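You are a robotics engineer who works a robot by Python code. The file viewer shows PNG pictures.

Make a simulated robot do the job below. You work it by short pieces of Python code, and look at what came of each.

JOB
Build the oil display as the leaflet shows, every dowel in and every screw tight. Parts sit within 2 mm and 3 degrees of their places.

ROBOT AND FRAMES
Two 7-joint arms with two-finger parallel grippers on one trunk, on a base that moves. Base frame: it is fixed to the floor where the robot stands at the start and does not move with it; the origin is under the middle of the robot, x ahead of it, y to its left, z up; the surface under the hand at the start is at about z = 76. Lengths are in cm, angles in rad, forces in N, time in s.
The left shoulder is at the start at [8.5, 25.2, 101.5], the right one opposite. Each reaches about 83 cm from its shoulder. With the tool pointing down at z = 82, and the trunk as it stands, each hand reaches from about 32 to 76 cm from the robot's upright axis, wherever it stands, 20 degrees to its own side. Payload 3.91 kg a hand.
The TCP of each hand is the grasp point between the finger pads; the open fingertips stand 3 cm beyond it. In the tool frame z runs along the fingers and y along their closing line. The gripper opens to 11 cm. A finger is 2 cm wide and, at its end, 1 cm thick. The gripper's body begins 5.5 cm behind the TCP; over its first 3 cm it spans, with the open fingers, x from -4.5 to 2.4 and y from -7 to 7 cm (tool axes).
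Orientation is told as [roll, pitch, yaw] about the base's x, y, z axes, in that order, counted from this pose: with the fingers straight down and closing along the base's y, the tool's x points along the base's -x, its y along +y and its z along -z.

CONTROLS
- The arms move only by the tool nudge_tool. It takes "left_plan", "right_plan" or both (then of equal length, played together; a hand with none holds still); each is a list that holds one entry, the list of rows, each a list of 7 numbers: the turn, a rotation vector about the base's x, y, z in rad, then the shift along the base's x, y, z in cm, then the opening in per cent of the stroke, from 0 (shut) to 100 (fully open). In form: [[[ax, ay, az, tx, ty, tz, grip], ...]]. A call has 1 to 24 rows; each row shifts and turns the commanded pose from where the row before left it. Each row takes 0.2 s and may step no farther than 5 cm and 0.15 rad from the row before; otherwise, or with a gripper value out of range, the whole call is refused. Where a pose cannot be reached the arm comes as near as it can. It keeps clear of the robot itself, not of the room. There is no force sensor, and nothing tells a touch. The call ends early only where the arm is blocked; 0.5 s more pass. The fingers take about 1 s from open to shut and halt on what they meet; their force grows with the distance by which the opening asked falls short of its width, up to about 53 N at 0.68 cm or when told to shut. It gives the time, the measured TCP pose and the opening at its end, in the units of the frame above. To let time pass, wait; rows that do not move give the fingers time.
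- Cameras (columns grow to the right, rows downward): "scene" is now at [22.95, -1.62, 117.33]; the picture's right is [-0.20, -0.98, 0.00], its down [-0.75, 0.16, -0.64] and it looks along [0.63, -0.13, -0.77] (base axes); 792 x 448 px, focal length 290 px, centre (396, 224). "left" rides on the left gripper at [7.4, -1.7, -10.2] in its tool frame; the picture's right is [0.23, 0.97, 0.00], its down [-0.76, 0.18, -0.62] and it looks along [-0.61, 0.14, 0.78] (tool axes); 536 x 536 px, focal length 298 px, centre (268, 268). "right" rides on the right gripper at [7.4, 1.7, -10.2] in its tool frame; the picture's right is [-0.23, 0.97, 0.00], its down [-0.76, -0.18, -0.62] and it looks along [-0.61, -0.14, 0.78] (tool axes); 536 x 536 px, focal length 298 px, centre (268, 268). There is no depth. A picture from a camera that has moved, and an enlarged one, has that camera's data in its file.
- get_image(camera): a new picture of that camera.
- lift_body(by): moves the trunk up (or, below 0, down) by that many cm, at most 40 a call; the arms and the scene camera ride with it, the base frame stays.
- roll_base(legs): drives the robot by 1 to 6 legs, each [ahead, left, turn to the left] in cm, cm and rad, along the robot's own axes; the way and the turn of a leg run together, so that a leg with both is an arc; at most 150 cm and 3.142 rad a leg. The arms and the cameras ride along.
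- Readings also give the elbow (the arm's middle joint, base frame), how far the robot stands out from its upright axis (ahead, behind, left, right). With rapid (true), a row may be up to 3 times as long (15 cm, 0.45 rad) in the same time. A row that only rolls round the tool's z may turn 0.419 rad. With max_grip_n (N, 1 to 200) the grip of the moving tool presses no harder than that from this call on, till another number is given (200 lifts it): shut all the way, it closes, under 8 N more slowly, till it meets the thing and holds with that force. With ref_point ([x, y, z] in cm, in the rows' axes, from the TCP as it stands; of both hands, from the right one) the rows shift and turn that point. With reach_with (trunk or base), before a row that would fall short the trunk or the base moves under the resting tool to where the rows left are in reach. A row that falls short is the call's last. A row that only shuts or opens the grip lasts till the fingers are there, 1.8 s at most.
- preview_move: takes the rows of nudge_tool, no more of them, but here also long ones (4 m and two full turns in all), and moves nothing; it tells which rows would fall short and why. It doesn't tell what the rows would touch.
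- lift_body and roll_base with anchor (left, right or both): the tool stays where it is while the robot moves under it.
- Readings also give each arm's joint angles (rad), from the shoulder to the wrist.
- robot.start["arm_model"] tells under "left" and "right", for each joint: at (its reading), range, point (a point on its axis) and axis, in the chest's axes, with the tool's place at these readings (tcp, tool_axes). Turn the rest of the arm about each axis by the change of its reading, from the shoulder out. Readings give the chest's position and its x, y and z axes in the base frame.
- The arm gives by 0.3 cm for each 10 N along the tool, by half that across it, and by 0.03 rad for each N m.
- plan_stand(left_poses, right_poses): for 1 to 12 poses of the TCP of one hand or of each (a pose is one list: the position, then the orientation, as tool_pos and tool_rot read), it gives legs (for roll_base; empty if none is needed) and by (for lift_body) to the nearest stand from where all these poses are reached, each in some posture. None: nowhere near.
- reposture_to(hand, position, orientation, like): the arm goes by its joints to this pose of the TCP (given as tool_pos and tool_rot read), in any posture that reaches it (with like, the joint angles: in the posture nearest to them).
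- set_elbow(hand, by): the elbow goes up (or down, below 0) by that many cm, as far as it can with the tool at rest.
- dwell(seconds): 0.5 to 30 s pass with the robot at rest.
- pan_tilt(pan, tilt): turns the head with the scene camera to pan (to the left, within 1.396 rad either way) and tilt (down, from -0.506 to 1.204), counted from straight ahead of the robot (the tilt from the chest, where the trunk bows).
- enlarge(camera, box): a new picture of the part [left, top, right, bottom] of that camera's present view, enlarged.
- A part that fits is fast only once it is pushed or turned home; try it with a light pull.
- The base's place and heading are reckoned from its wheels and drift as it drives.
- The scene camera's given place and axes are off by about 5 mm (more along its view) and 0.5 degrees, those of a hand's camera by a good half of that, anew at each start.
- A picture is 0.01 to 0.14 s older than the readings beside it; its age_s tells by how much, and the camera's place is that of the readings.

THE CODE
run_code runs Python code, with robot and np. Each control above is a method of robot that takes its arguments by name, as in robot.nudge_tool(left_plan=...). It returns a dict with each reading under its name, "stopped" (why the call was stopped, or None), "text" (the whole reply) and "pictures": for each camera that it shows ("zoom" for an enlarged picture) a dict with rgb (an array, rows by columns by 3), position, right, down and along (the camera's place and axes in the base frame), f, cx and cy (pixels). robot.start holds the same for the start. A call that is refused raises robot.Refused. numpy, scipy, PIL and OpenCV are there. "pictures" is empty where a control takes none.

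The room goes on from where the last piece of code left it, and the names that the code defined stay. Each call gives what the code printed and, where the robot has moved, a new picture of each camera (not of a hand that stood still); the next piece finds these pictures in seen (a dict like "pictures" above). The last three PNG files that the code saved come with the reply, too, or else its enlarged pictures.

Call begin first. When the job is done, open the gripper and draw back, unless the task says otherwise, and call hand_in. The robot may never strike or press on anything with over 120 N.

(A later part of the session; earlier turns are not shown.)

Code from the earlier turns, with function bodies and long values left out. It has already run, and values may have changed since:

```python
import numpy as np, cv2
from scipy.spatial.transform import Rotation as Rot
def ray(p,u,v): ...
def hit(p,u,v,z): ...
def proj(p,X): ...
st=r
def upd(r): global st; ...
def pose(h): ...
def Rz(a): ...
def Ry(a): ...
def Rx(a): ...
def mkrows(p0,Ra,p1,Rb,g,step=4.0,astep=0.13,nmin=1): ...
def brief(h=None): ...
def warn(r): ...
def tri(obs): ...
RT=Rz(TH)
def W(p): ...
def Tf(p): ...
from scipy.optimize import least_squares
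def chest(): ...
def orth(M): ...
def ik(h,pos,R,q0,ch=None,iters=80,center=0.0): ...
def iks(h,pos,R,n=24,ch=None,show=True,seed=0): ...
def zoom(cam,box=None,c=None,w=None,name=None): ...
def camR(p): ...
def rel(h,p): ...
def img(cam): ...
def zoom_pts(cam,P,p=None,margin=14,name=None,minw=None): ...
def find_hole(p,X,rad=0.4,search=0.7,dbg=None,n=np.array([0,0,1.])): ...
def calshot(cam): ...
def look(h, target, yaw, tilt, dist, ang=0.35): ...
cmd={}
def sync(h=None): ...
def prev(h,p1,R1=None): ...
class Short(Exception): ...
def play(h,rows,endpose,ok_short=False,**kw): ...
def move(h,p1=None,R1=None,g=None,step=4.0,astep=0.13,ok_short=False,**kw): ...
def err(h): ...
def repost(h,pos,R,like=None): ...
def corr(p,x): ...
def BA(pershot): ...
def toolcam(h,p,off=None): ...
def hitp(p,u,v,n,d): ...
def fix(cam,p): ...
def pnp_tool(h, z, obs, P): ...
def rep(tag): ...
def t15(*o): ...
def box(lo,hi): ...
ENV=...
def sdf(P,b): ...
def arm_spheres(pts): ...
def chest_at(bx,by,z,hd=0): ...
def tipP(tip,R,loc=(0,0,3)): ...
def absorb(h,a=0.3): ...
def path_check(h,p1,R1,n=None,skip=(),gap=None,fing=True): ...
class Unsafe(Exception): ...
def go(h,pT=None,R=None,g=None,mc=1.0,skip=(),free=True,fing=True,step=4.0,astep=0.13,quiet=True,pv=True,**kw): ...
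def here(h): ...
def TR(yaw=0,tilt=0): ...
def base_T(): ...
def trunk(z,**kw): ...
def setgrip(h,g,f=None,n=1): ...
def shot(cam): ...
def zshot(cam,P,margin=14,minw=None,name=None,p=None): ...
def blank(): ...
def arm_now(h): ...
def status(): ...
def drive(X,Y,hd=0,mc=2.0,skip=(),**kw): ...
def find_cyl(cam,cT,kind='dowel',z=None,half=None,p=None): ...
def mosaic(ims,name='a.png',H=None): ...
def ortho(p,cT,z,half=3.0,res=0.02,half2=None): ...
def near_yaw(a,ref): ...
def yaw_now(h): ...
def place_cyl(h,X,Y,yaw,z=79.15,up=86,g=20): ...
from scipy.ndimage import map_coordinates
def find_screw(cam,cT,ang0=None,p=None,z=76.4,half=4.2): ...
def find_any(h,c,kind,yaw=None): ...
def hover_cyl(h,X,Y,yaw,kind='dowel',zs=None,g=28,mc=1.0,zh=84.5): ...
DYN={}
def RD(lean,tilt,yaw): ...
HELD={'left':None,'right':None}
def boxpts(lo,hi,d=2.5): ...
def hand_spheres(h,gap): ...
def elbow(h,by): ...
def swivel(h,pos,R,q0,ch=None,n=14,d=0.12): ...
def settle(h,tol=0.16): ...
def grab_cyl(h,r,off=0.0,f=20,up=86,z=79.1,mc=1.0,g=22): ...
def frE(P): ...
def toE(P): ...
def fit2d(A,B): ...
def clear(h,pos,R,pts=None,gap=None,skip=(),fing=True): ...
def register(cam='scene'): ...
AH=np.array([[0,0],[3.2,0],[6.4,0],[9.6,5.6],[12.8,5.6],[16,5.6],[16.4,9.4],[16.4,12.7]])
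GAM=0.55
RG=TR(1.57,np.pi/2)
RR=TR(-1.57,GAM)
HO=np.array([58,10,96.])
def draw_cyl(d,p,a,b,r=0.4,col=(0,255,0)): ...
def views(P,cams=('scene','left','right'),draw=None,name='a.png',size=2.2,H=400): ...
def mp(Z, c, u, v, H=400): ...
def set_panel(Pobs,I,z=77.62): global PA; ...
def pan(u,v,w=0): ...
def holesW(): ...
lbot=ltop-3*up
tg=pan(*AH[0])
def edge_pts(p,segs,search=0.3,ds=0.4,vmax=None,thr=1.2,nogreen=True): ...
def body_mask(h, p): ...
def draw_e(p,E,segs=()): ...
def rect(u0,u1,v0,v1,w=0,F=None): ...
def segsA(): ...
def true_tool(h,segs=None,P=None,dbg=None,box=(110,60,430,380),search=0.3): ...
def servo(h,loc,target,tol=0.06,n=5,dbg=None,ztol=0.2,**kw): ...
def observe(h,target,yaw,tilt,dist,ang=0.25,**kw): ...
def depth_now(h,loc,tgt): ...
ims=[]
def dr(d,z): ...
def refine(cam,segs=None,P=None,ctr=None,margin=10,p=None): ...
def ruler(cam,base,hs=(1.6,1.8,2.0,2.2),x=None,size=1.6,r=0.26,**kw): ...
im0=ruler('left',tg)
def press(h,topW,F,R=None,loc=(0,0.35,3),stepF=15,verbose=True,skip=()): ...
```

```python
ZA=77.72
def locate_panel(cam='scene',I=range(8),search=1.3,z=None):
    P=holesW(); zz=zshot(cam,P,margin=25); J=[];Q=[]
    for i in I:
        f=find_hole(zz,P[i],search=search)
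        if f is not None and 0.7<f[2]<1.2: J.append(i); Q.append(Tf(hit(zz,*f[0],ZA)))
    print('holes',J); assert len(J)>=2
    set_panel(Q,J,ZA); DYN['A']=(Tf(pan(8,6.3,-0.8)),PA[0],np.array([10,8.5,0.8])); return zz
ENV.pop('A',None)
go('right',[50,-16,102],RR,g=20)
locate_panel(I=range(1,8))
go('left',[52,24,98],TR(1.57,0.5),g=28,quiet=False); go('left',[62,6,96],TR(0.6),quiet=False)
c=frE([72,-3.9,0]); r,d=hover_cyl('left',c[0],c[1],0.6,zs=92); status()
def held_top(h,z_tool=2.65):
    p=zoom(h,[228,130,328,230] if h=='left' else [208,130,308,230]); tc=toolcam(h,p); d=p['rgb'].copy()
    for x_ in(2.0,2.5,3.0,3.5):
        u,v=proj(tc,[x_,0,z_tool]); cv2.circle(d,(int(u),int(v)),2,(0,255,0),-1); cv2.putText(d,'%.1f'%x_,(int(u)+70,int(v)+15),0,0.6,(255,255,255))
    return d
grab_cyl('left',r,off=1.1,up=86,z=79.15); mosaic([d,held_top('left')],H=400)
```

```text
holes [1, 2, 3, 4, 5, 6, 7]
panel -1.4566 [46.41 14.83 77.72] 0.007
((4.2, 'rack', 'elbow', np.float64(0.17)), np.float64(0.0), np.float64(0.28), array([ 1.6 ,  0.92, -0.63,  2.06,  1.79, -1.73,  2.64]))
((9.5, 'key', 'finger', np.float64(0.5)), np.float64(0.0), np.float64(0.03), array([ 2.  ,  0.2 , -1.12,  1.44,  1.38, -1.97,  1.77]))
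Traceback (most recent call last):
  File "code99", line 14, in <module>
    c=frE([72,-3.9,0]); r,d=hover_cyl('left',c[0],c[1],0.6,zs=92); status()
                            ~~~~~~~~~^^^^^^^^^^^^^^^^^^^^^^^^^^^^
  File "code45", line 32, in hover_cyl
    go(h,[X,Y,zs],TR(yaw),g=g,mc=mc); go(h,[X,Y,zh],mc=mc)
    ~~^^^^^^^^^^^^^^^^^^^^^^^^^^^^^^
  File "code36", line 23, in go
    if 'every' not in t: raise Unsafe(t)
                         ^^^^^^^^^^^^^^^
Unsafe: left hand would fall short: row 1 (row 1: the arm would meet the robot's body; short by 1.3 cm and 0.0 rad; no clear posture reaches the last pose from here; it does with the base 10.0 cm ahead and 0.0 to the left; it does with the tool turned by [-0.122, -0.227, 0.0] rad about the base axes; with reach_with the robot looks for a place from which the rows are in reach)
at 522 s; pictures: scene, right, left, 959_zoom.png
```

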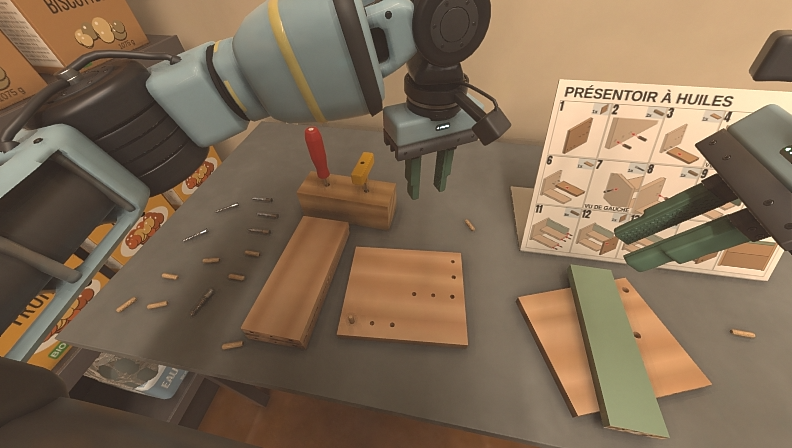

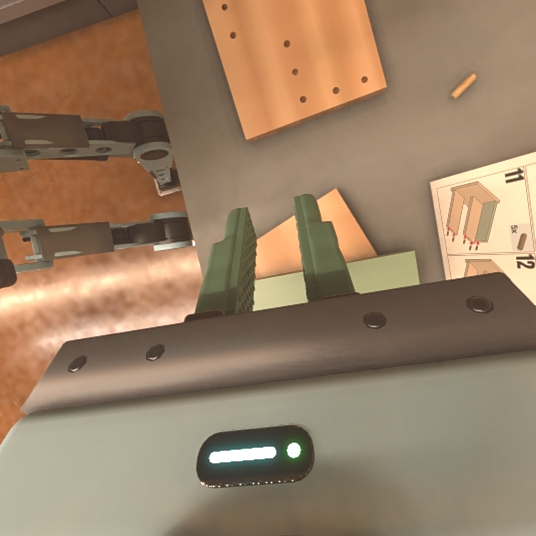

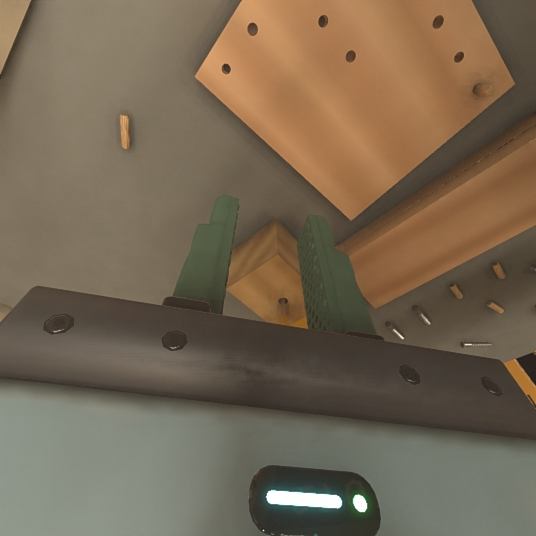

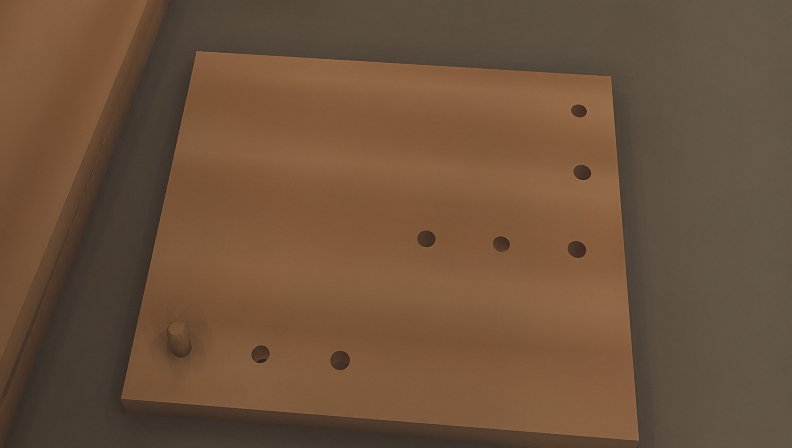

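```python
def held_top(h,z_tool=2.65):
    p=zoom(h,[228,130,328,230] if h=='left' else [208,130,308,230]); tc=toolcam(h,p); d=p['rgb'].copy()
    for x_ in(2.0,2.5,3.0,3.5):
        u,v=proj(tc,[x_,0,z_tool]); cv2.circle(d,(int(u),int(v)),2,(0,255,0),-1); cv2.putText(d,'%.1f'%x_,(int(u)+70,int(v)+15),0,0.6,(255,255,255))
    return d
drive(14,0)
c=frE([72,-3.9,0]); r,d=hover_cyl('left',c[0],c[1],0.6,zs=92)
grab_cyl('left',r,off=1.1,up=86,z=79.15); im1=held_top('left')
go('left',[62,12,98],TR(1.57,0.5),quiet=False); drive(8,2)
go('left',[56,22,98],TR(1.57,0.9)); locate_panel(I=range(1,8))
pG=tipP(W(HO),RG,(2.6,0,2.65)); go('left',Tf(pG),RG,quiet=False)
mosaic([d,im1,held_top('left')],H=400)
```

```text
base [13.849  0.274  0.006]
{'c': array([71.85, -2.87, 76.4 ]), 'ang': np.float64(-2.54), 'L': np.float64(3.21), 'w': np.float64(0.79), 'yaw': np.float64(0.6)}
gap 0.61 0.61
((7.0, 'leaf', 'body', np.float64(0.12)), np.float64(0.0), np.float64(0.25), array([ 1.96,  0.74, -1.07,  1.92,  1.77, -1.51,  2.75]))
base [ 7.87   2.043 -0.003]
holes [1, 2, 3, 4, 5, 6, 7]
panel -1.4556 [46.39 14.83 77.72] 0.011
((4.2, 'key', 'body', np.float64(1.0)), np.float64(0.0), np.float64(0.46), array([ 1.24,  0.78, -0.73,  1.8 ,  2.4 , -0.9 ,  1.86]))
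at 537 s; pictures: scene, right, left, a.png
```

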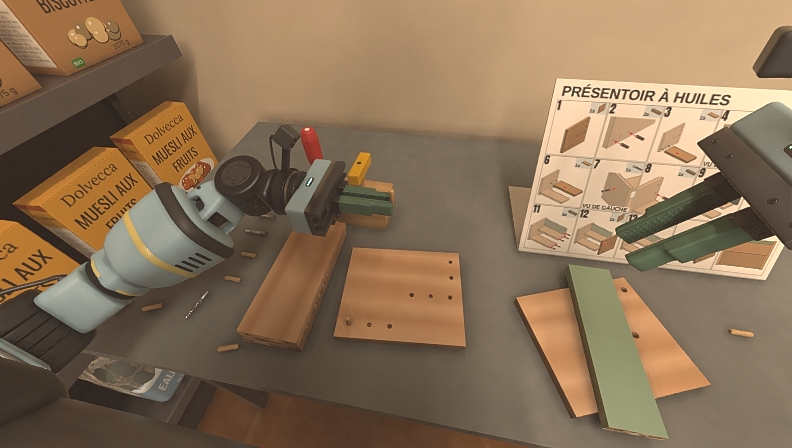

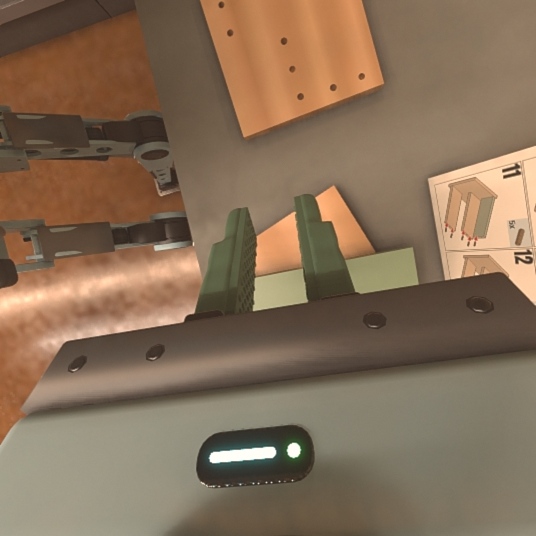

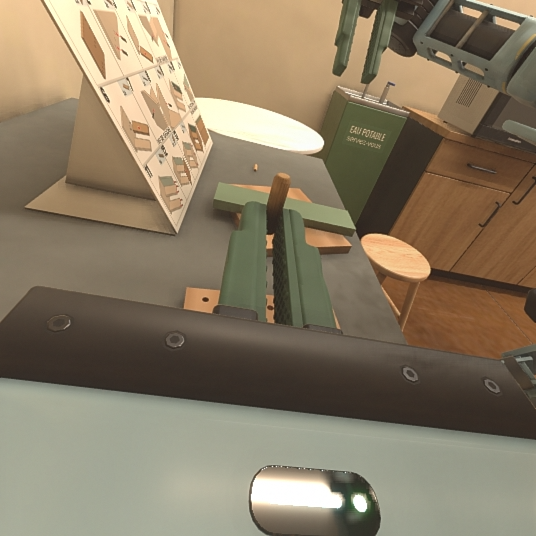

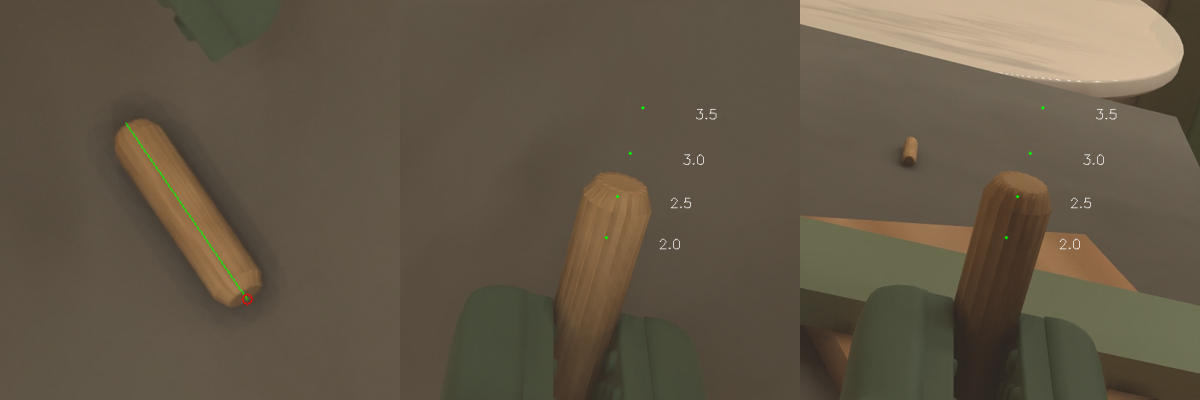

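```python
def fit_top(p,X0,n=(0,0,1),rng=0.35,circles=((0.26,0,1.0),(0.39,0.2,0.6))):
    n=np.array(n,float); e1=np.cross(n,[0.3,1,0.1]); e1/=np.linalg.norm(e1); e2=np.cross(n,e1)
    g=np.log(cv2.GaussianBlur(p['rgb'].astype(np.float32),(0,0),2.0)+8)
    gx=cv2.Sobel(g,cv2.CV_32F,1,0);gy=cv2.Sobel(g,cv2.CV_32F,0,1); t=np.linspace(0,6.283,60,endpoint=False); U=np.cos(t)[:,None]*e1+np.sin(t)[:,None]*e2
    def sc(x):
        s=0
        for r_,dz,w in circles:
            c=X0+x[0]*e1+x[1]*e2-n*dz; uv=proj(p,c+r_*U); nv=uv-proj(p,c); nv/=np.linalg.norm(nv,axis=1)[:,None]
            iu=np.clip(uv[:,0].astype(int),0,g.shape[1]-1);iv=np.clip(uv[:,1].astype(int),0,g.shape[0]-1)
            s+=w*np.minimum(np.linalg.norm(gx[iv,iu]*nv[:,:1]+gy[iv,iu]*nv[:,1:],axis=1),0.25).mean()
        return s
    G=np.arange(-rng,rng+.001,0.015); b=max((sc((i,j)),i,j) for i in G for j in G); X=X0+b[1]*e1+b[2]*e2
    d=p['rgb'].copy(); cv2.polylines(d,[((proj(p,X+circles[0][0]*U)-.5)*8).astype(np.int32)],True,(0,255,0),1,cv2.LINE_AA,3)
    return X,d
def own_top(h,loc,up,**kw):
    tc=toolcam(h,dict(f=297.9,cx=268,cy=268)); z=zoom(h,c=proj(tc,loc),w=50); return fit_top(toolcam(h,z),np.array(loc),up,**kw)
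def handover(xtop,RR,HO,gam,depth=1.25):
    tp,tR=pose('left'); top=(cmd['left'][0]+tp)/2+tR@[xtop,0,2.65]
    pR=tipP(top-[0,0,depth],RR,(-0.5,0,3))
    go('right',Tf(pR)+[0,-3,6],RR,g=20); go('right',Tf(pR)+[0,0,2.0]); settle('right')
    tp,tR=cmd['right']; up=tR.T@[0,0,1]; loc,d1=own_top('right',tR.T@(top-tp),up); top2=tp+tR@loc; print('top shift',Tf(top2-top).round(2))
    go('right',Tf(tipP(top2-[0,0,depth],RR,(-0.5,0,3))),step=0.8)
    g=setgrip('right',0,f=45); assert 0.45<g<0.8,g
    setgrip('left',22); go('left',here('left')+[0,4,-0.5])
    tp,tR=cmd['right']; l0=tR.T@(top2-tp); l0[1]=0; ltop,d2=own_top('right',l0,up,rng=0.24); print('ltop',ltop.round(2),'gap',st['right_finger_gap']); ltop[1]=0
    return ltop-3*up,[d1,d2]
lbot,ims=handover(2.66,RR,HO,GAM)
tg=pan(*AH[2]); p,R=look('left',tg,1.57,1.15,30,0.3); go('left',Tf(p)+[0,0,8],R,g=60); go('left',Tf(p))
go('right',Tf(tipP(tg+[0,0,6],RR,lbot)),quiet=False); go('right',Tf(tipP(tg+[0,0,0.5],RR,lbot)))
dbg=[]; servo('right',lbot,tg+[0,0,0.5],dbg=dbg,box=(70,10,430,370)); mosaic(ims+[dbg[-1],zshot('left',tg+[0,0,1],minw=50)['rgb']],H=330)
```

```text
top shift [ 0.11 -0.14  0.  ]
ltop [ 0.07 -0.01  1.89] gap 0.61
((7.5, 'A', 'finger', np.float64(1.0)), np.float64(0.0), np.float64(0.44), array([ 2.15,  0.39, -1.64,  2.07, -1.65,  0.96,  0.13]))
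 servo [ 0.222 -0.173 -0.104] ([3, 0, 0, 20], 2) 0.032
 servo [-0.025 -0.006 -0.09 ] ([4, 0, 0, 20], 2) 0.03
at 548 s; pictures: scene, right, left, a.png
```

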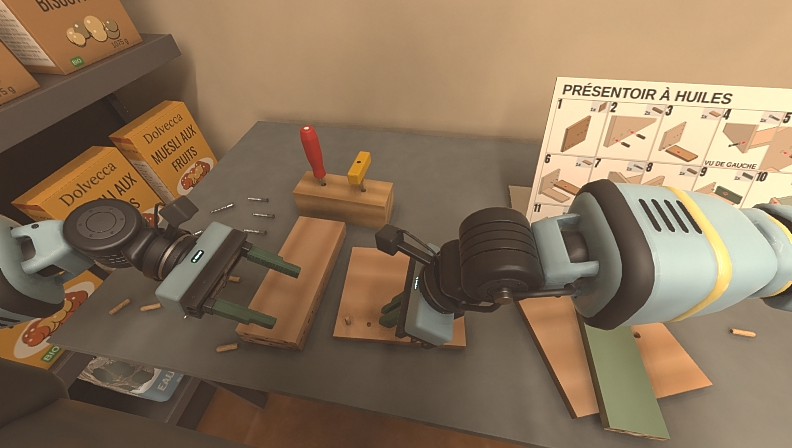

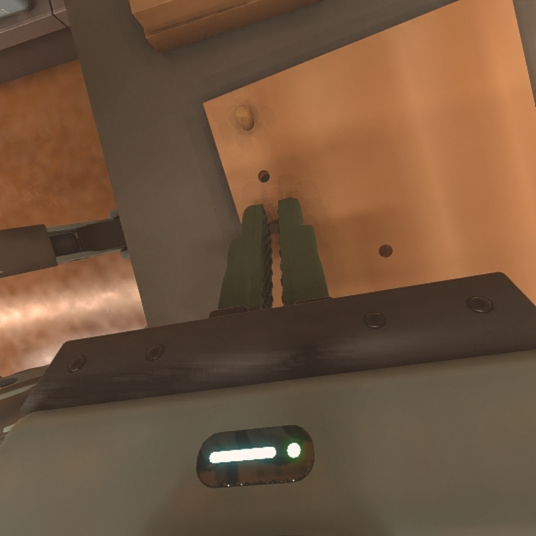

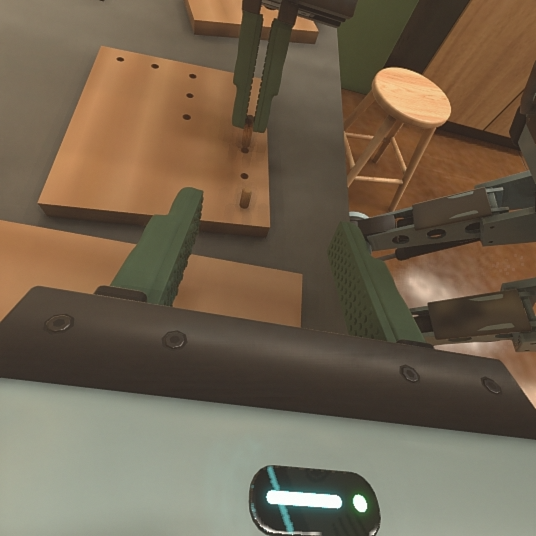

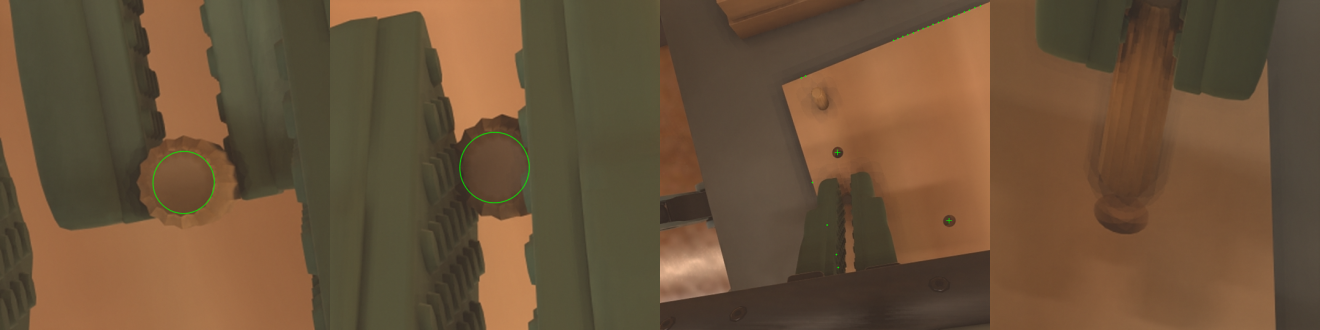

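```python
def edge_pts(p,segs,search=0.3,ds=0.4,vmax=None,thr=1.5,nogreen=True):
    f=cv2.GaussianBlur(p['rgb'].astype(np.float32),(0,0),1.0); H,Wd=f.shape[:2]; out=[]
    for si,(a,b) in enumerate(segs):
        a=np.array(a,float);b=np.array(b,float); n=max(2,int(np.linalg.norm(b-a)/ds))
        for t in(np.arange(n)+.5)/n:
            X=a+(b-a)*t; dep=(X-p['position'])@p['along']
            if dep<3: continue
            uv=proj(p,X); tv=proj(p,X+(b-a)*1e-3)-uv; tv/=np.linalg.norm(tv); nv=np.array([-tv[1],tv[0]])
            s=max(5.5,search*p['f']/dep); k=np.arange(-s,s+.01,.5); pts=uv+k[:,None]*nv
            if pts.min()<3 or pts[:,0].max()>Wd-3 or pts[:,1].max()>H-3: continue
            if vmax is not None and (vmax(pts[0]) or vmax(pts[-1])): continue
            prof=np.mean([np.stack([map_coordinates(f[...,c],[pts[:,1]+o*tv[1]-.5,pts[:,0]+o*tv[0]-.5],order=1) for c in range(3)],-1) for o in(-2,0,2)],0)
            if nogreen and (prof[:,1]>prof[:,0]*0.97).any(): continue
            g=np.linalg.norm(prof[2:]-prof[:-2],axis=1); kk=k[1:-1]; j=np.argmax(g*(1-0.3*(kk/s)**2))
            if g[j]<thr or g[j]<3*np.percentile(g,25) or j<2 or j>len(g)-3: continue
            w=np.maximum(g[max(j-4,0):j+5]-0.5*g[j],0); k0=(w*kk[max(j-4,0):j+5]).sum()/w.sum()
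            out.append((si,X,uv+k0*nv,nv,dep/p['f']))
    return out
def body_mask(h,p):
    tc=toolcam(h,p); M=np.zeros(p['rgb'].shape[:2],np.uint8); g=st[h+'_finger_gap']/2
    for s in(-1,1):
        pts=[[x,s*y,z] for x in(-1.1,1.1) for z,t in((3.1,1.1),(-1,1.5),(-5.5,1.8)) for y in(g-.05,g+t)]
        cv2.fillConvexPoly(M,cv2.convexHull(proj(tc,np.array(pts)).astype(np.int32)),1)
    def m(uv):
        u=(uv[0]-p['cx'])/p['f']*297.9+268; v=(uv[1]-p['cy'])/p['f']*297.9+268
        return v>(280+(u-35)*0.145 if h=='left' else 268+(500-u)*0.145) or M[int(uv[1]),int(uv[0])]>0
    return m
def push(h,Fmax,dmax,c=0.026,step=0.35,lat=0.5,e0=None):
    # go down until the arm's give shows Fmax, or the hand has sunk dmax; keep the measured x,y
    p0=cmd[h][0].copy(); e0=W(err(h)[0]) if e0 is None else e0; m0=p0+e0; log=[]
    for k in range(20):
        m=pose(h)[0]; F=(m[2]-cmd[h][0][2]-e0[2])/c; d=m0[2]-m[2]; log.append((int(F),round(float(d),2),*Tf(m-m0)[:2].round(2).tolist()))
        if F>=Fmax-3 or d>=dmax-0.03: break
        dl=(m0-m)*lat; dl[2]=0
        if np.linalg.norm(dl)<0.05 or F<8: dl*=0
        move(h,cmd[h][0]+dl-[0,0,min(step,(Fmax-F)*c+0.03,dmax-d+0.05)],step=0.25)
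    print('push (N,d,dx,dy)',log); return np.r_[p0[:2],m[2]-e0[2]]
pe=push('right',45,1.85); move('right',pe,step=0.5); print(err('right')); setgrip('right',20)
go('right',here('right')+[0,-2,4]); go('right',[50,-16,100])
locate_panel(I=[1,3,4,5,6,7]); mosaic([ruler('left',pan(*AH[2])),ruler('left',pan(*AH[0]))],H=400)
```

```text
push (N,d,dx,dy) [(0, -0.0, -0.0, -0.0), (1, 0.32, -0.06, -0.05), (-3, 0.8, -0.12, 0.02), (3, 0.95, -0.12, 0.08), (8, 1.17, -0.13, -0.02), (20, 1.22, -0.1, -0.03), (21, 1.54, 0.01, -0.08), (40, 1.41, 0.09, -0.06), (26, 1.92, 0.08, -0.08)]
(array([-0.01, -0.02,  0.09]), array([ 0.003,  0.   , -0.003]))
holes [1, 3, 4, 5, 6, 7]
panel -1.4456 [46.41 14.65 77.72] 0.005
at 558 s; pictures: scene, right, a.png
```

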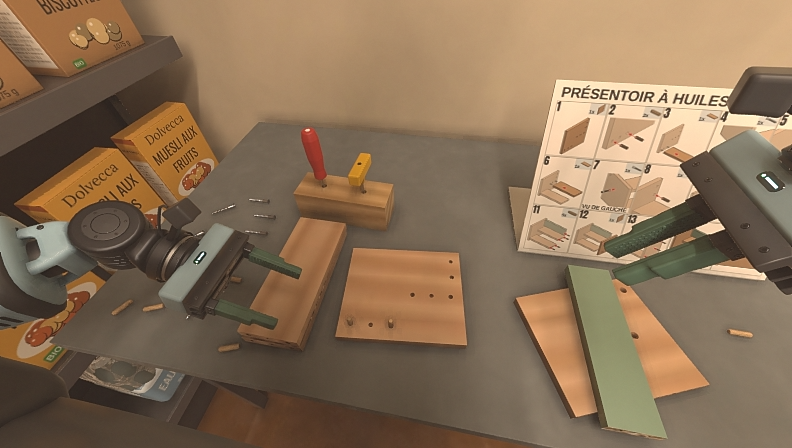

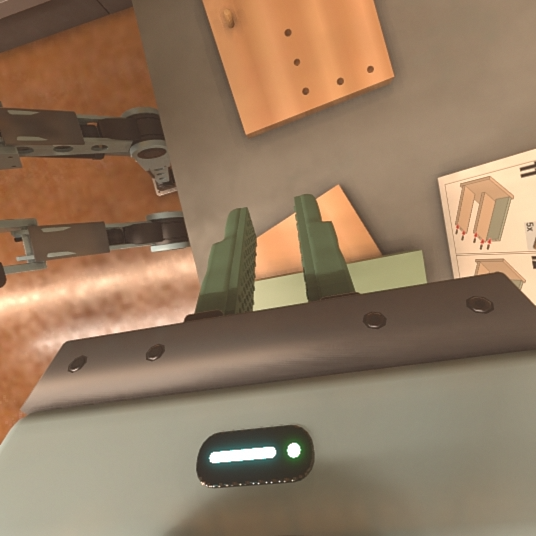

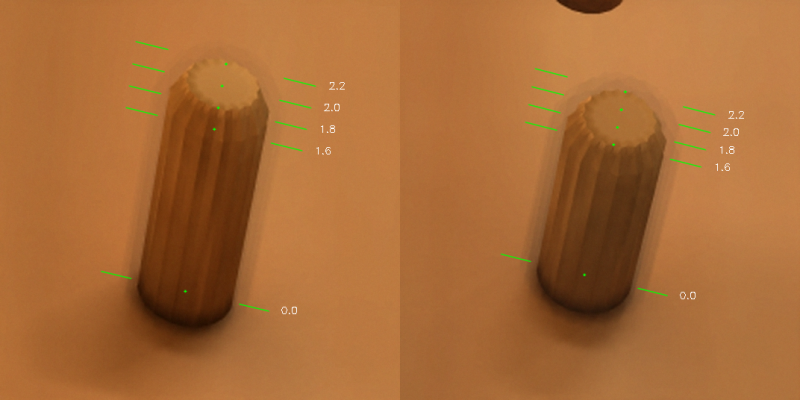

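```python
def push(h,Fmax,dmax,c=0.026,step=0.35,lat=0.4,e0=None):
    p0=cmd[h][0].copy(); e0=0.5*W(err(h)[0]) if e0 is None else e0; m0=p0+e0; log=[]
    for k in range(24):
        m=pose(h)[0]; F=(m[2]-cmd[h][0][2]-e0[2])/c; d=m0[2]-m[2]; log.append((int(F),round(float(d),2),*Tf(m-m0)[:2].round(2).tolist(),st['chest position'][2]))
        if F>=Fmax-3 or d>=dmax-0.03: break
        dl=(m0-m)*lat; dl[2]=0
        if np.linalg.norm(dl)<0.05 or F<8: dl*=0
        move(h,cmd[h][0]+dl-[0,0,min(step,(Fmax-F)*c+0.03,dmax-d+0.05)],step=0.25)
    print('push (N,d,dx,dy,chest)',log); return np.r_[p0[:2],m[2]-e0[2]]
def press(h,topW,F,R=None,loc=(0,0.3,3),skip=(),dmax=3,c=0.03,above=0.6):
    R=cmd[h][1] if R is None else R
    go(h,Tf(tipP(topW+[0,0,3],R,loc)),R,skip=skip); go(h,Tf(tipP(topW+[0,0,above],R,loc)),R,skip=skip,step=2); settle(h); p0=cmd[h][0].copy()
    pe=push(h,F,dmax+above,c=c,step=0.45); move(h,pe,step=0.5); move(h,p0+[0,0,1.5],step=1)
tg=pan(*AH[2]); go('right',Tf(tg)+[0,-4,12],TR(-0.6),g=0,max_grip_n=50)
press('right',tg+[0,0,2.0],50); go('right',[50,-16,100])
locate_panel(I=[1,3,4,5,6,7]); mosaic([ruler('left',pan(*AH[2]))],H=400)
```

```text
push (N,d,dx,dy,chest) [(0, -0.02, 0.04, -0.01, 107.34), (-3, 0.57, 0.01, -0.01, 107.31), (8, 0.66, 0.07, 0.07, 107.32), (21, 0.7, 0.05, 0.01, 107.22), (32, 0.84, -0.02, -0.04, 107.36), (47, 0.84, -0.03, -0.04, 107.36)]
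holes [1, 3, 4, 5, 6, 7]
panel -1.447 [46.41 14.8  77.72] 0.012
at 570 s; pictures: scene, right, a.png
```

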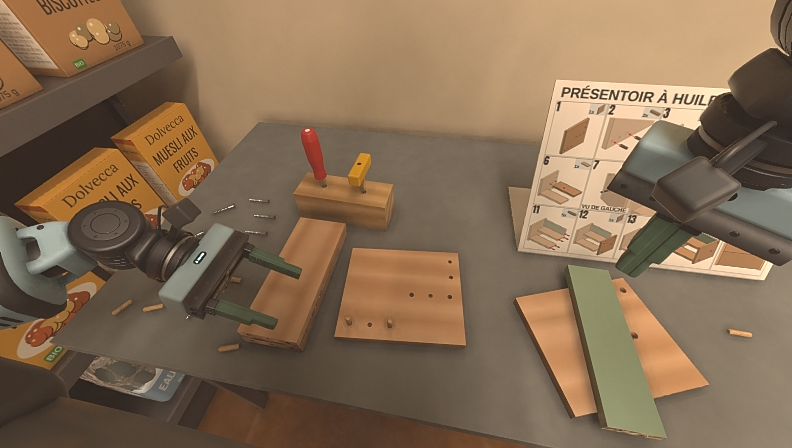

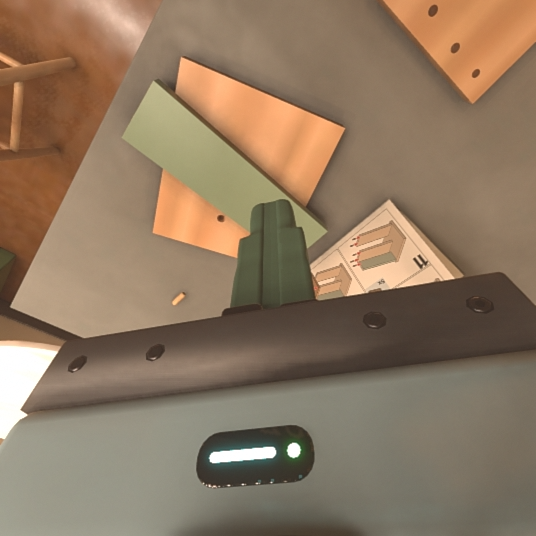

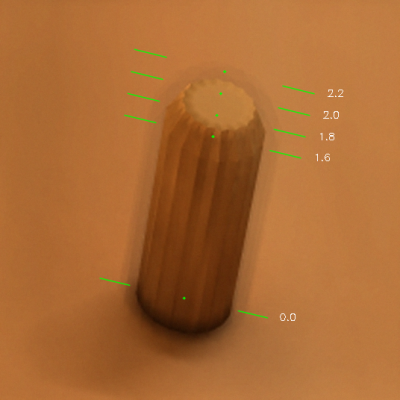

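```python
import itertools
def box_edges(B,campos,minang=0.06):
    c,R,hs=B; out=[]; cl=R.T@(campos-c)
    for a in range(3):
        b,d=[k for k in range(3) if k!=a]
        for sb in(-1,1):
            for sd in(-1,1):
                m=np.zeros(3); m[b]=sb*hs[b]; m[d]=sd*hs[d]; dist=np.linalg.norm(cl-m)
                fb=(cl[b]*sb-hs[b])/dist; fd=(cl[d]*sd-hs[d])/dist
                if max(fb,fd)<=0: continue
                if min(fb,fd)>0 and min(fb*2*hs[d],fd*2*hs[b])<0.22: continue   # crease too near the outline
                e=np.zeros(3); e[a]=hs[a]; out.append((m-e,m+e))
    return out
def occluded(X,o,boxes,eps=0.15):
    for c,R,hs in boxes:
        a=R.T@(o-c); d=R.T@(X-o); L=np.linalg.norm(d); d=d/L+1e-12
        t1=(-hs+0.03-a)/d; t2=(hs-0.03-a)/d; tn=np.minimum(t1,t2).max(); tf=np.maximum(t1,t2).min()
        if tn<tf and 0<tn<L-eps: return True
    return False
def grip_boxes():
    out=[]
    for h in('left','right'):
        p,R=pose(h); g=st[h+'_finger_gap']/2
        out+=[(p+R@[0,s*(g+.85),-1.2],R,np.array([1.2,.95,4.4])) for s in(-1,1)]+[(p+R@[-1,0,-8.5],R,np.array([3.5,max(6,g+1.9),3.3])),(p+R@[0,0,-17],R,np.array([4.6,4.6,7.])),(p+R@[8.3,-1.7 if h=='left' else 1.7,-11.8],R,np.array([2.3,2,2.3]))]
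        pts=arm_now(h)[2]; d=pts[3]-pts[5]; L=np.linalg.norm(d); Ra=Rot.align_vectors([d/L],[[0,0,1]])[0].as_matrix(); out.append(((pts[3]+pts[5])/2,Ra,np.array([6,6,L/2+3])))
    return out
def moveB(B,x): return (B[0]+x[:3],Rot.from_rotvec(x[3:]).as_matrix()@B[1],B[2])
def fit_board(B,views_,fixed=(),holes=(),prior=(0.5,0.02),searches=(0.7,0.3,0.15),green=False,ds=0.5,camprior=(0.1,0.0012)):
    # B: box to fit (world); views_: list of (cam,picture); fixed: boxes of known pose
    nv=len(views_); x=np.zeros(6+6*nv); gb=grip_boxes(); pr=np.r_[np.broadcast_to(prior[0],3),np.broadcast_to(prior[1],3)]
    for sr in searches:
        Bn=moveB(B,x[:6]); data=[]
        for vi,(cam,z) in enumerate(views_):
            pc=corr(z,x[6+6*vi:12+6*vi]); o=pc['position']; bm=None if cam=='scene' else body_mask(cam,z); allb=[Bn]+list(fixed)
            occ=[b for b in gb if np.abs(b[1].T@(o-b[0]))[0]>b[2][0]+1 or np.abs(b[1].T@(o-b[0]))[2]>b[2][2]+1 or np.abs(b[1].T@(o-b[0]))[1]>b[2][1]+1]
            for bi,b in enumerate(allb):
                segs=[(b[0]+b[1]@s0,b[0]+b[1]@s1) for s0,s1 in box_edges(b,o)]
                if bi>0: segs=[s for s in segs if min(s[0][2],s[1][2])>76.6 or abs(s[0][2]-s[1][2])>3]
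                E=[e for e in edge_pts(pc,segs,search=sr if bi==0 else min(sr,0.4),ds=ds,vmax=bm,nogreen=not green) if not occluded(e[1],o,allb+occ)]
                if E: data.append((vi,bi,(np.array([e[1] for e in E])-b[0])@b[1],np.array([e[2] for e in E]),np.array([e[3] for e in E]),np.array([e[4] for e in E])))
            Hs=[(X,f[0]) for X in holes if not occluded(X,o,allb+occ) for f in[find_hole(pc,X,search=0.5)] if f is not None and 0.72<f[2]<1.15]
            if Hs: data.append((vi,-1,np.array([h_[0] for h_ in Hs]),np.array([h_[1] for h_ in Hs]),None,None))
        def f(x):
            r=[]; allb=[moveB(B,x[:6])]+list(fixed); pcs=[corr(z,x[6+6*i:12+6*i]) for i,(c_,z) in enumerate(views_)]
            for vi,bi,L_,U,N,S in data:
                q=pcs[vi]
                if bi<0: r.append(((proj(q,L_)-U)*(((L_-q['position'])@q['along'])/q['f'])[:,None]).ravel()/0.012)
                else: b=allb[bi]; r.append(((proj(q,b[0]+L_@b[1].T)-U)*N).sum(1)*S/0.04)
            return np.concatenate(r+[x[:6]/pr,x[6:]/np.tile([camprior[0]]*3+[camprior[1]]*3,nv)])
        s=least_squares(f,x,loss='cauchy' if sr<0.5 else 'soft_l1'); x=s.x
    Bn=moveB(B,x[:6]); ims=[]
    for vi,(cam,z) in enumerate(views_):
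        pc=corr(z,x[6+6*vi:12+6*vi]); d=draw_e(pc,[],[(Bn[0]+Bn[1]@a,Bn[0]+Bn[1]@b) for a,b in box_edges(Bn,pc['position'])])
        for v_,bi,L_,U,N,S in data:
            if v_==vi:
                for u in U: cv2.circle(d,(int(u[0]),int(u[1])),1 if bi>=0 else 3,(0,255,0) if bi==0 else (255,255,0),-1)
        ims.append(d)
    sd=np.sqrt(np.diag(np.linalg.inv(s.jac.T@s.jac)))[:6]
    return Bn,ims,dict(n=[(v,b,len(U)) for v,b,_,U,_,_ in data],sd=sd.round(3),dx=np.r_[Tf(x[:3]),Tf(x[3:6])].round(3),camx=x[6:].reshape(-1,6))
def corners(B): return B[0]+(np.array(list(itertools.product((-1,1),repeat=3)))*B[2])@B[1].T
def bview(cam,B,extra=None,margin=10): return (cam,zshot(cam,corners(B) if extra is None else np.r_[corners(B),extra],margin=margin))
SH=np.array([12,4.8,0.8])
go('left',[52,27,96],TR(0.0),g=100,quiet=False)
B0=(W([*frE([53.8,25.3,0])[:2],78.5]),RT@Rz(0.0),SH)
Bs,ims,inf=fit_board(B0,[bview('scene',B0),('left',shot('left'))],prior=([.5,.5,.05],[.001,.001,.03])); print(Tf(Bs[0]),inf['n'],inf['dx']); mosaic(ims,H=400)
```

```text
((3.6, 'rack', 'elbow', np.float64(0.08)), np.float64(0.01), np.float64(0.0), array([ 1.86,  0.89, -0.95,  2.09,  1.63, -2.01,  1.16]))
[53.399 26.041 78.494] [(0, 0, 159), (1, 0, 107)] [ 0.024  0.189 -0.006  0.008  0.002  0.003]
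at 573 s; pictures: scene, left, a.png
```

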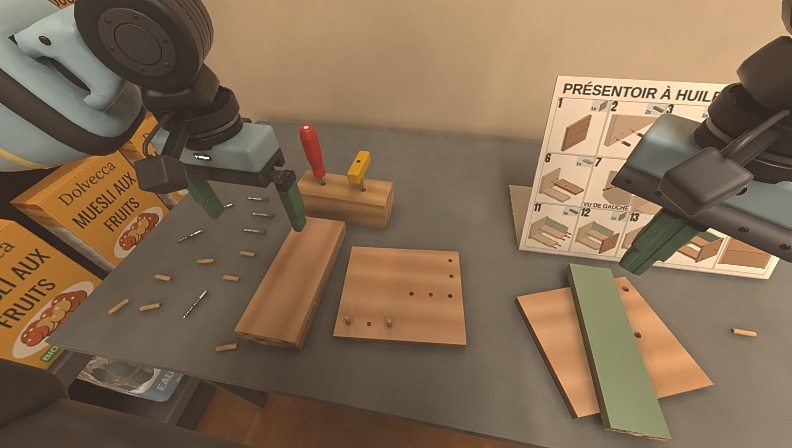

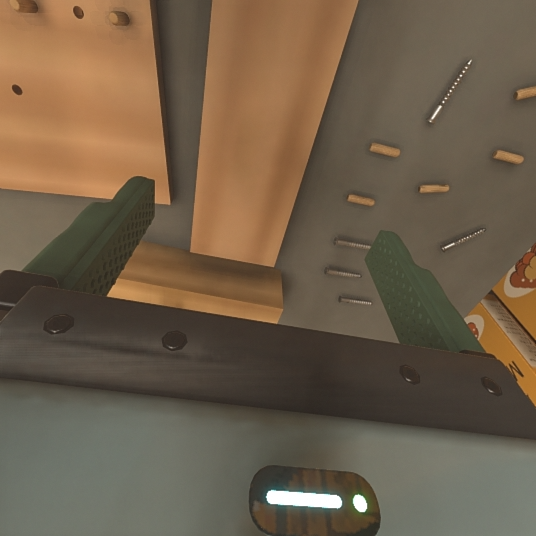

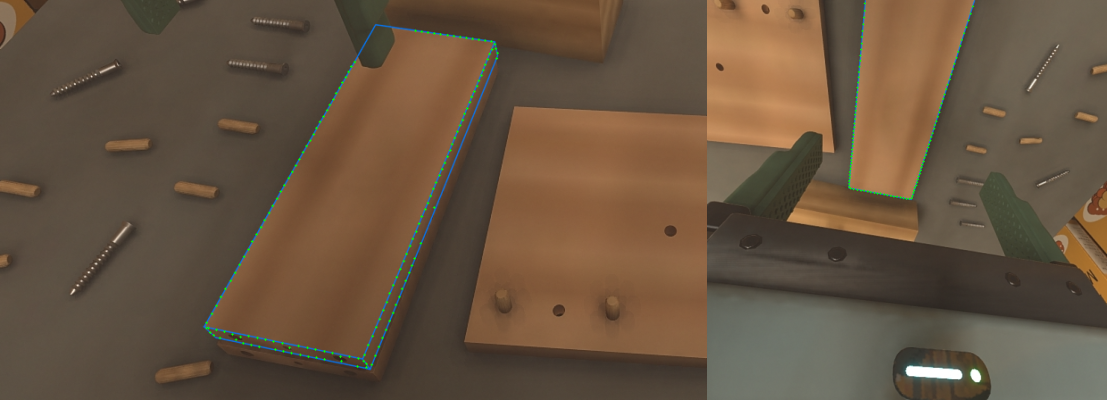

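```python
def board_yaw(B): a=Tf(B[1][:,0]); return np.arctan2(a[1],a[0])
def take_board(h,Bs,yaw,skip,f=45):
    c=Tf(Bs[0]); z=c[2]+2.5
    go(h,[c[0],c[1],z+5],TR(yaw),g=100); go(h,[c[0],c[1],z+2],skip=skip); settle(h); go(h,[c[0],c[1],z],skip=skip,step=1.2); g=setgrip(h,0,f=f); print('gap',g); assert abs(g-2*Bs[2][1])<0.25
    HELD[h]=boxpts([-12,-Bs[2][1],1.7],[12,Bs[2][1],3.3]); go(h,[c[0],c[1],z+4],skip=skip+('held',),step=1.5)
take_board('left',Bs,board_yaw(Bs),('stack',)); ENV['stack']=box([41.8,20.5,76],[65.8,30.1,77.7])
go('right',[50,-22,103],TR(0),g=36); go('left',[52,24,98],quiet=False); trunk(111)
go('left',[54,14,100],TR(1.57,0.2),quiet=False)
BO=np.array([57,6,93.5]); pG=tipP(W(BO),RG,(0,0,2.5))
go('left',Tf(pG)+[0,0,3],TR(1.57,1.0),quiet=False); go('left',Tf(pG),RG,quiet=False); status()
print(path_check('right',W(BO+[0,0,17]),TR(0)),prev('right',W(BO+[0,0,17]),TR(0)))
upd(robot.pan_tilt(pan=0.1,tilt=0.7))
B0=(cmd['left'][0]+RG@[0,0,2.5],RG,SH); Bs,ims,inf=fit_board(B0,[bview('scene',B0),('left',shot('left'))]); print(Tf(Bs[0]),inf['n'],inf['dx'],inf['sd']); mosaic(ims,H=400)
```

```text
gap 9.56
((3.0, 'key', 'held', np.float64(0.2)), np.float64(0.0), np.float64(0.1), array([ 2.12,  0.86, -1.18,  2.06,  1.74, -1.91,  1.23]))
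chest 110.52
((6.7, 'red', 'held', np.float64(0.45)), np.float64(0.0), np.float64(0.12), array([ 1.95,  0.63, -1.1 ,  1.95,  1.65, -1.78,  2.89]))
((6.7, 'key', 'held', np.float64(0.83)), np.float64(0.0), np.float64(0.54), array([ 1.72,  0.8 , -1.17,  1.91,  1.93, -0.92,  2.46]))
((3.8, 'A', 'held', np.float64(1.0)), np.float64(0.0), np.float64(0.47), array([ 1.21,  0.72, -0.85,  1.78,  2.39, -0.81,  1.78]))
left [56.91  8.62 93.47] rpy [-3.03  1.56 -1.46] gap 9.56 q [1.189, 0.712, -0.826, 1.782, 2.374, -0.82, 1.791] elb [33. 47. 90.] [(3.8, 'A', 'held'), (4.5, 'key', 'body')]
right [ 50.05 -21.92 107.  ] rpy [-0.  0.  0.] gap 4.0 q [2.145, 0.862, -1.098, 2.04, -1.29, 2.007, -1.895] elb [ 38. -47. 112.] [(23.0, 'gusset', 'finger'), (24.8, 'rail', 'finger')]
((21.6, 'key', 'finger', np.float64(1.0)), np.float64(0.0), np.float64(0.07), array([ 2.32,  0.01, -1.25,  1.27, -1.44,  1.94, -1.82])) every row is in reach
[56.985  6.044 93.364] [(0, 0, 192), (1, 0, 36)] [ 0.012  0.007 -0.127 -0.004  0.001 -0.001] [0.08  0.091 0.121 0.001 0.002 0.002]
at 589 s; pictures: scene, right, left, a.png
```

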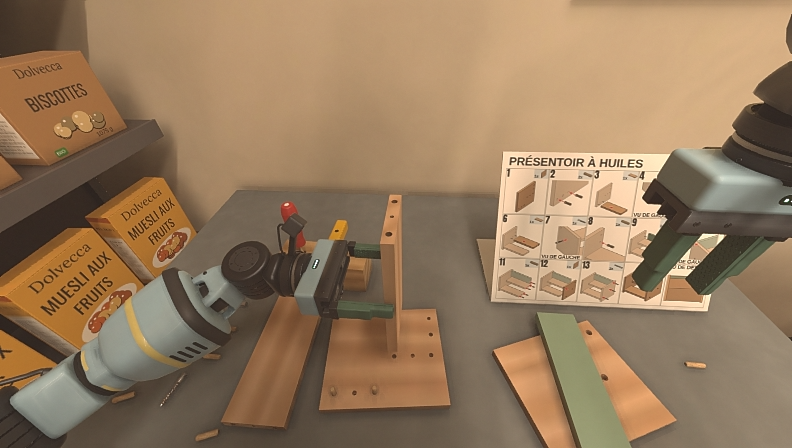

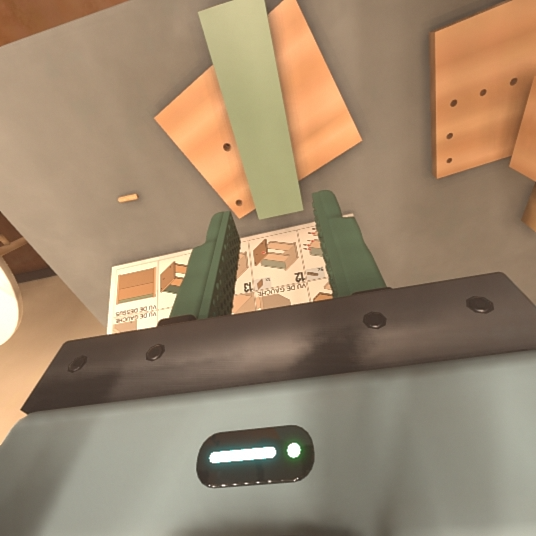

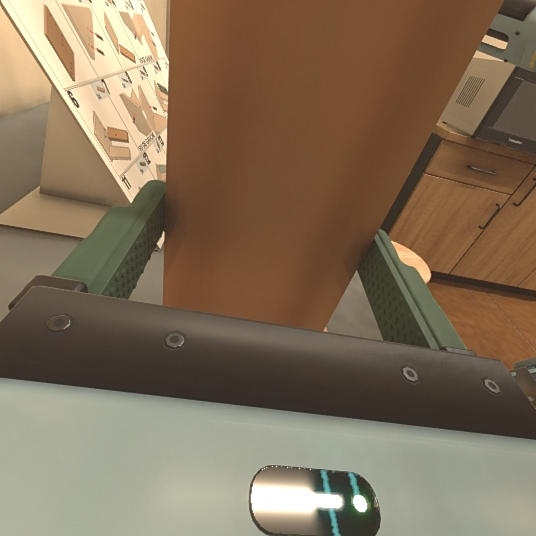

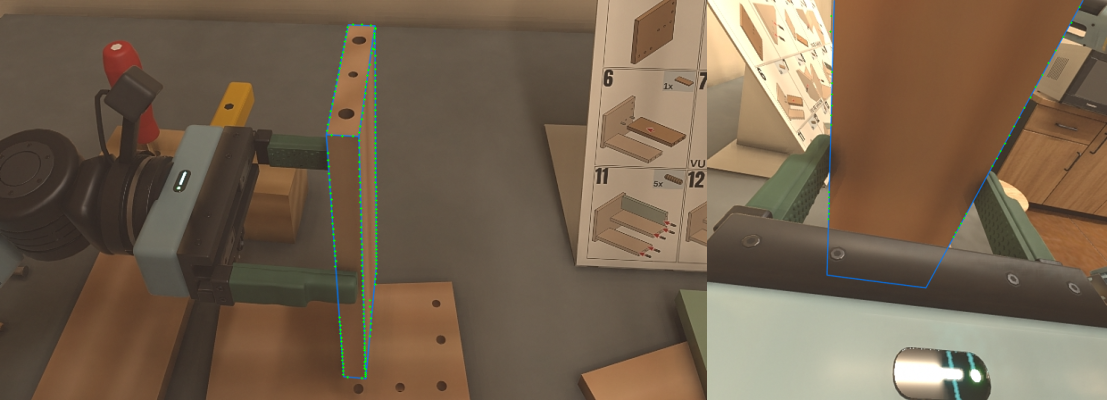

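```python
def take_top(Bs,deep=5.0):
    top=Bs[0]+Bs[1][:,0]*12; zt=-Bs[1][:,0]; yt=Bs[1][:,2]*np.sign(Bs[1][:,2]@RT[:,1]); Rr=np.c_[np.cross(yt,zt),yt,zt]
    go('right',Tf(top-zt*4.5),Rr,g=36); go('right',Tf(top+zt*(deep-1)),step=2.5); settle('right'); go('right',Tf(top+zt*deep),step=1)
    g=setgrip('right',0,f=200); print('gap',g,err('right'),err('left')); assert 1.3<g<1.7
    setgrip('left',100); HELD['left']=None; go('left',here('left')+[-1,9,1])
    HELD['right']=boxpts([-Bs[2][1],-.8,-deep],[Bs[2][1],.8,24-deep])
take_top(Bs)
def inhand(h,L): p,R=cmd[h]; return (p+R@L[0],R@L[1],L[2])
LS=(np.array([0,0,7.0]),np.array([[0,0,1.],[1,0,0],[0,1,0]]).T,SH)   # long axis z, width x, thickness y
def panel_box(): return (pan(8,6.3,-0.8),RT@PA[0],np.array([10,8.5,0.8]))
yawA=np.arctan2(PA[0][1,0],PA[0][0,0]); RI=TR(yawA)
tg=pan(3.2,0); p,R=look('left',tg+[0,0,3],1.75,1.25,32,0.3); print(Tf(p)); go('left',Tf(p)+[0,2,6],R,g=100,quiet=False); go('left',Tf(p),quiet=False)
go('right',Tf(tg)+[4,-2,19+4.5],RI,quiet=False); go('right',Tf(tg)+[0,0,19+2.6],mc=0.5); settle('right'); status()
upd(robot.pan_tilt(pan=0.25,tilt=0.85))
def see_board(L,fixed,cams=('scene','left'),h='right',**kw):
    B0=inhand(h,L); V=[]
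    for c in cams:
        V.append(bview(c,B0,corners(fixed[0]),margin=5) if c=='scene' else (c,fix(c,zoom(c,[90,0,450,360]))))
    return fit_board(B0,V,fixed=fixed,holes=holesW(),**kw)
Bs,ims,inf=see_board(LS,[panel_box()]); print(inf); mosaic(ims,H=500)
def rel_panel(B):
    Rp=RT@PA[0]; b=B[0]+B[1][:,0]*12; M=Rp.T@B[1]; return (Rp.T@(b-pan(0,0))).round(3),np.array([-M[1,0],M[0,0],np.arctan2(M[1,1],M[0,1])]).round(4)
print(rel_panel(Bs))
```

```text
gap 1.59 (array([-0.01, -0.01,  0.03]), array([ 0.002, -0.002, -0.001])) (array([-0.06,  0.05, -0.01]), array([-0.002, -0.   , -0.   ]))
[41.798 29.703 89.095]
((2.3, 'rack', 'elbow', np.float64(0.86)), np.float64(2.91), np.float64(0.0), array([ 1.48,  1.79, -1.35,  2.22,  2.86, -0.86,  1.35]))
((3.9, 'rack', 'elbow', np.float64(1.0)), np.float64(0.0), np.float64(0.31), array([-0.19,  1.2 ,  0.4 ,  2.2 ,  2.39, -0.94,  1.68]))
((3.7, 'A', 'held', np.float64(0.1)), np.float64(0.0), np.float64(0.41), array([ 2.48,  0.01, -1.66,  1.55, -1.19,  1.49, -0.19]))
left [41.92 29.64 89.19] rpy [0.   1.25 1.75] gap 10.98 q [-0.178, 1.196, 0.398, 2.203, 2.381, -0.944, 1.691] elb [10. 58. 99.] [(4.0, 'rack', 'elbow'), (9.6, 'stack', 'finger')]
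right [46.79 11.48 99.31] rpy [ 0.    0.   -1.45] gap 1.59 q [2.471, -0.037, -1.67, 1.649, -1.206, 1.433, -0.052] elb [ 46. -19. 121.] [(2.6, 'A', 'held'), (4.3, 'table', 'held')]
{'n': [(0, 0, 105), (0, 1, 100), (0, -1, 5), (1, 0, 65), (1, 1, 119), (1, -1, 5)], 'sd': array([0.022, 0.03 , 0.045, 0.002, 0.002, 0.002]), 'dx': array([-0.099, -0.044,  0.397,  0.007, -0.001,  0.004]), 'camx': array([[ 0.075, -0.019, -0.008, -0.   , -0.001,  0.   ],
       [ 0.022,  0.008, -0.026, -0.   ,  0.002,  0.   ]])}
(array([ 3.184, -0.059,  2.995]), array([-0.004, -0.007, -3.139]))
at 603 s; pictures: scene, right, left, a.png
```

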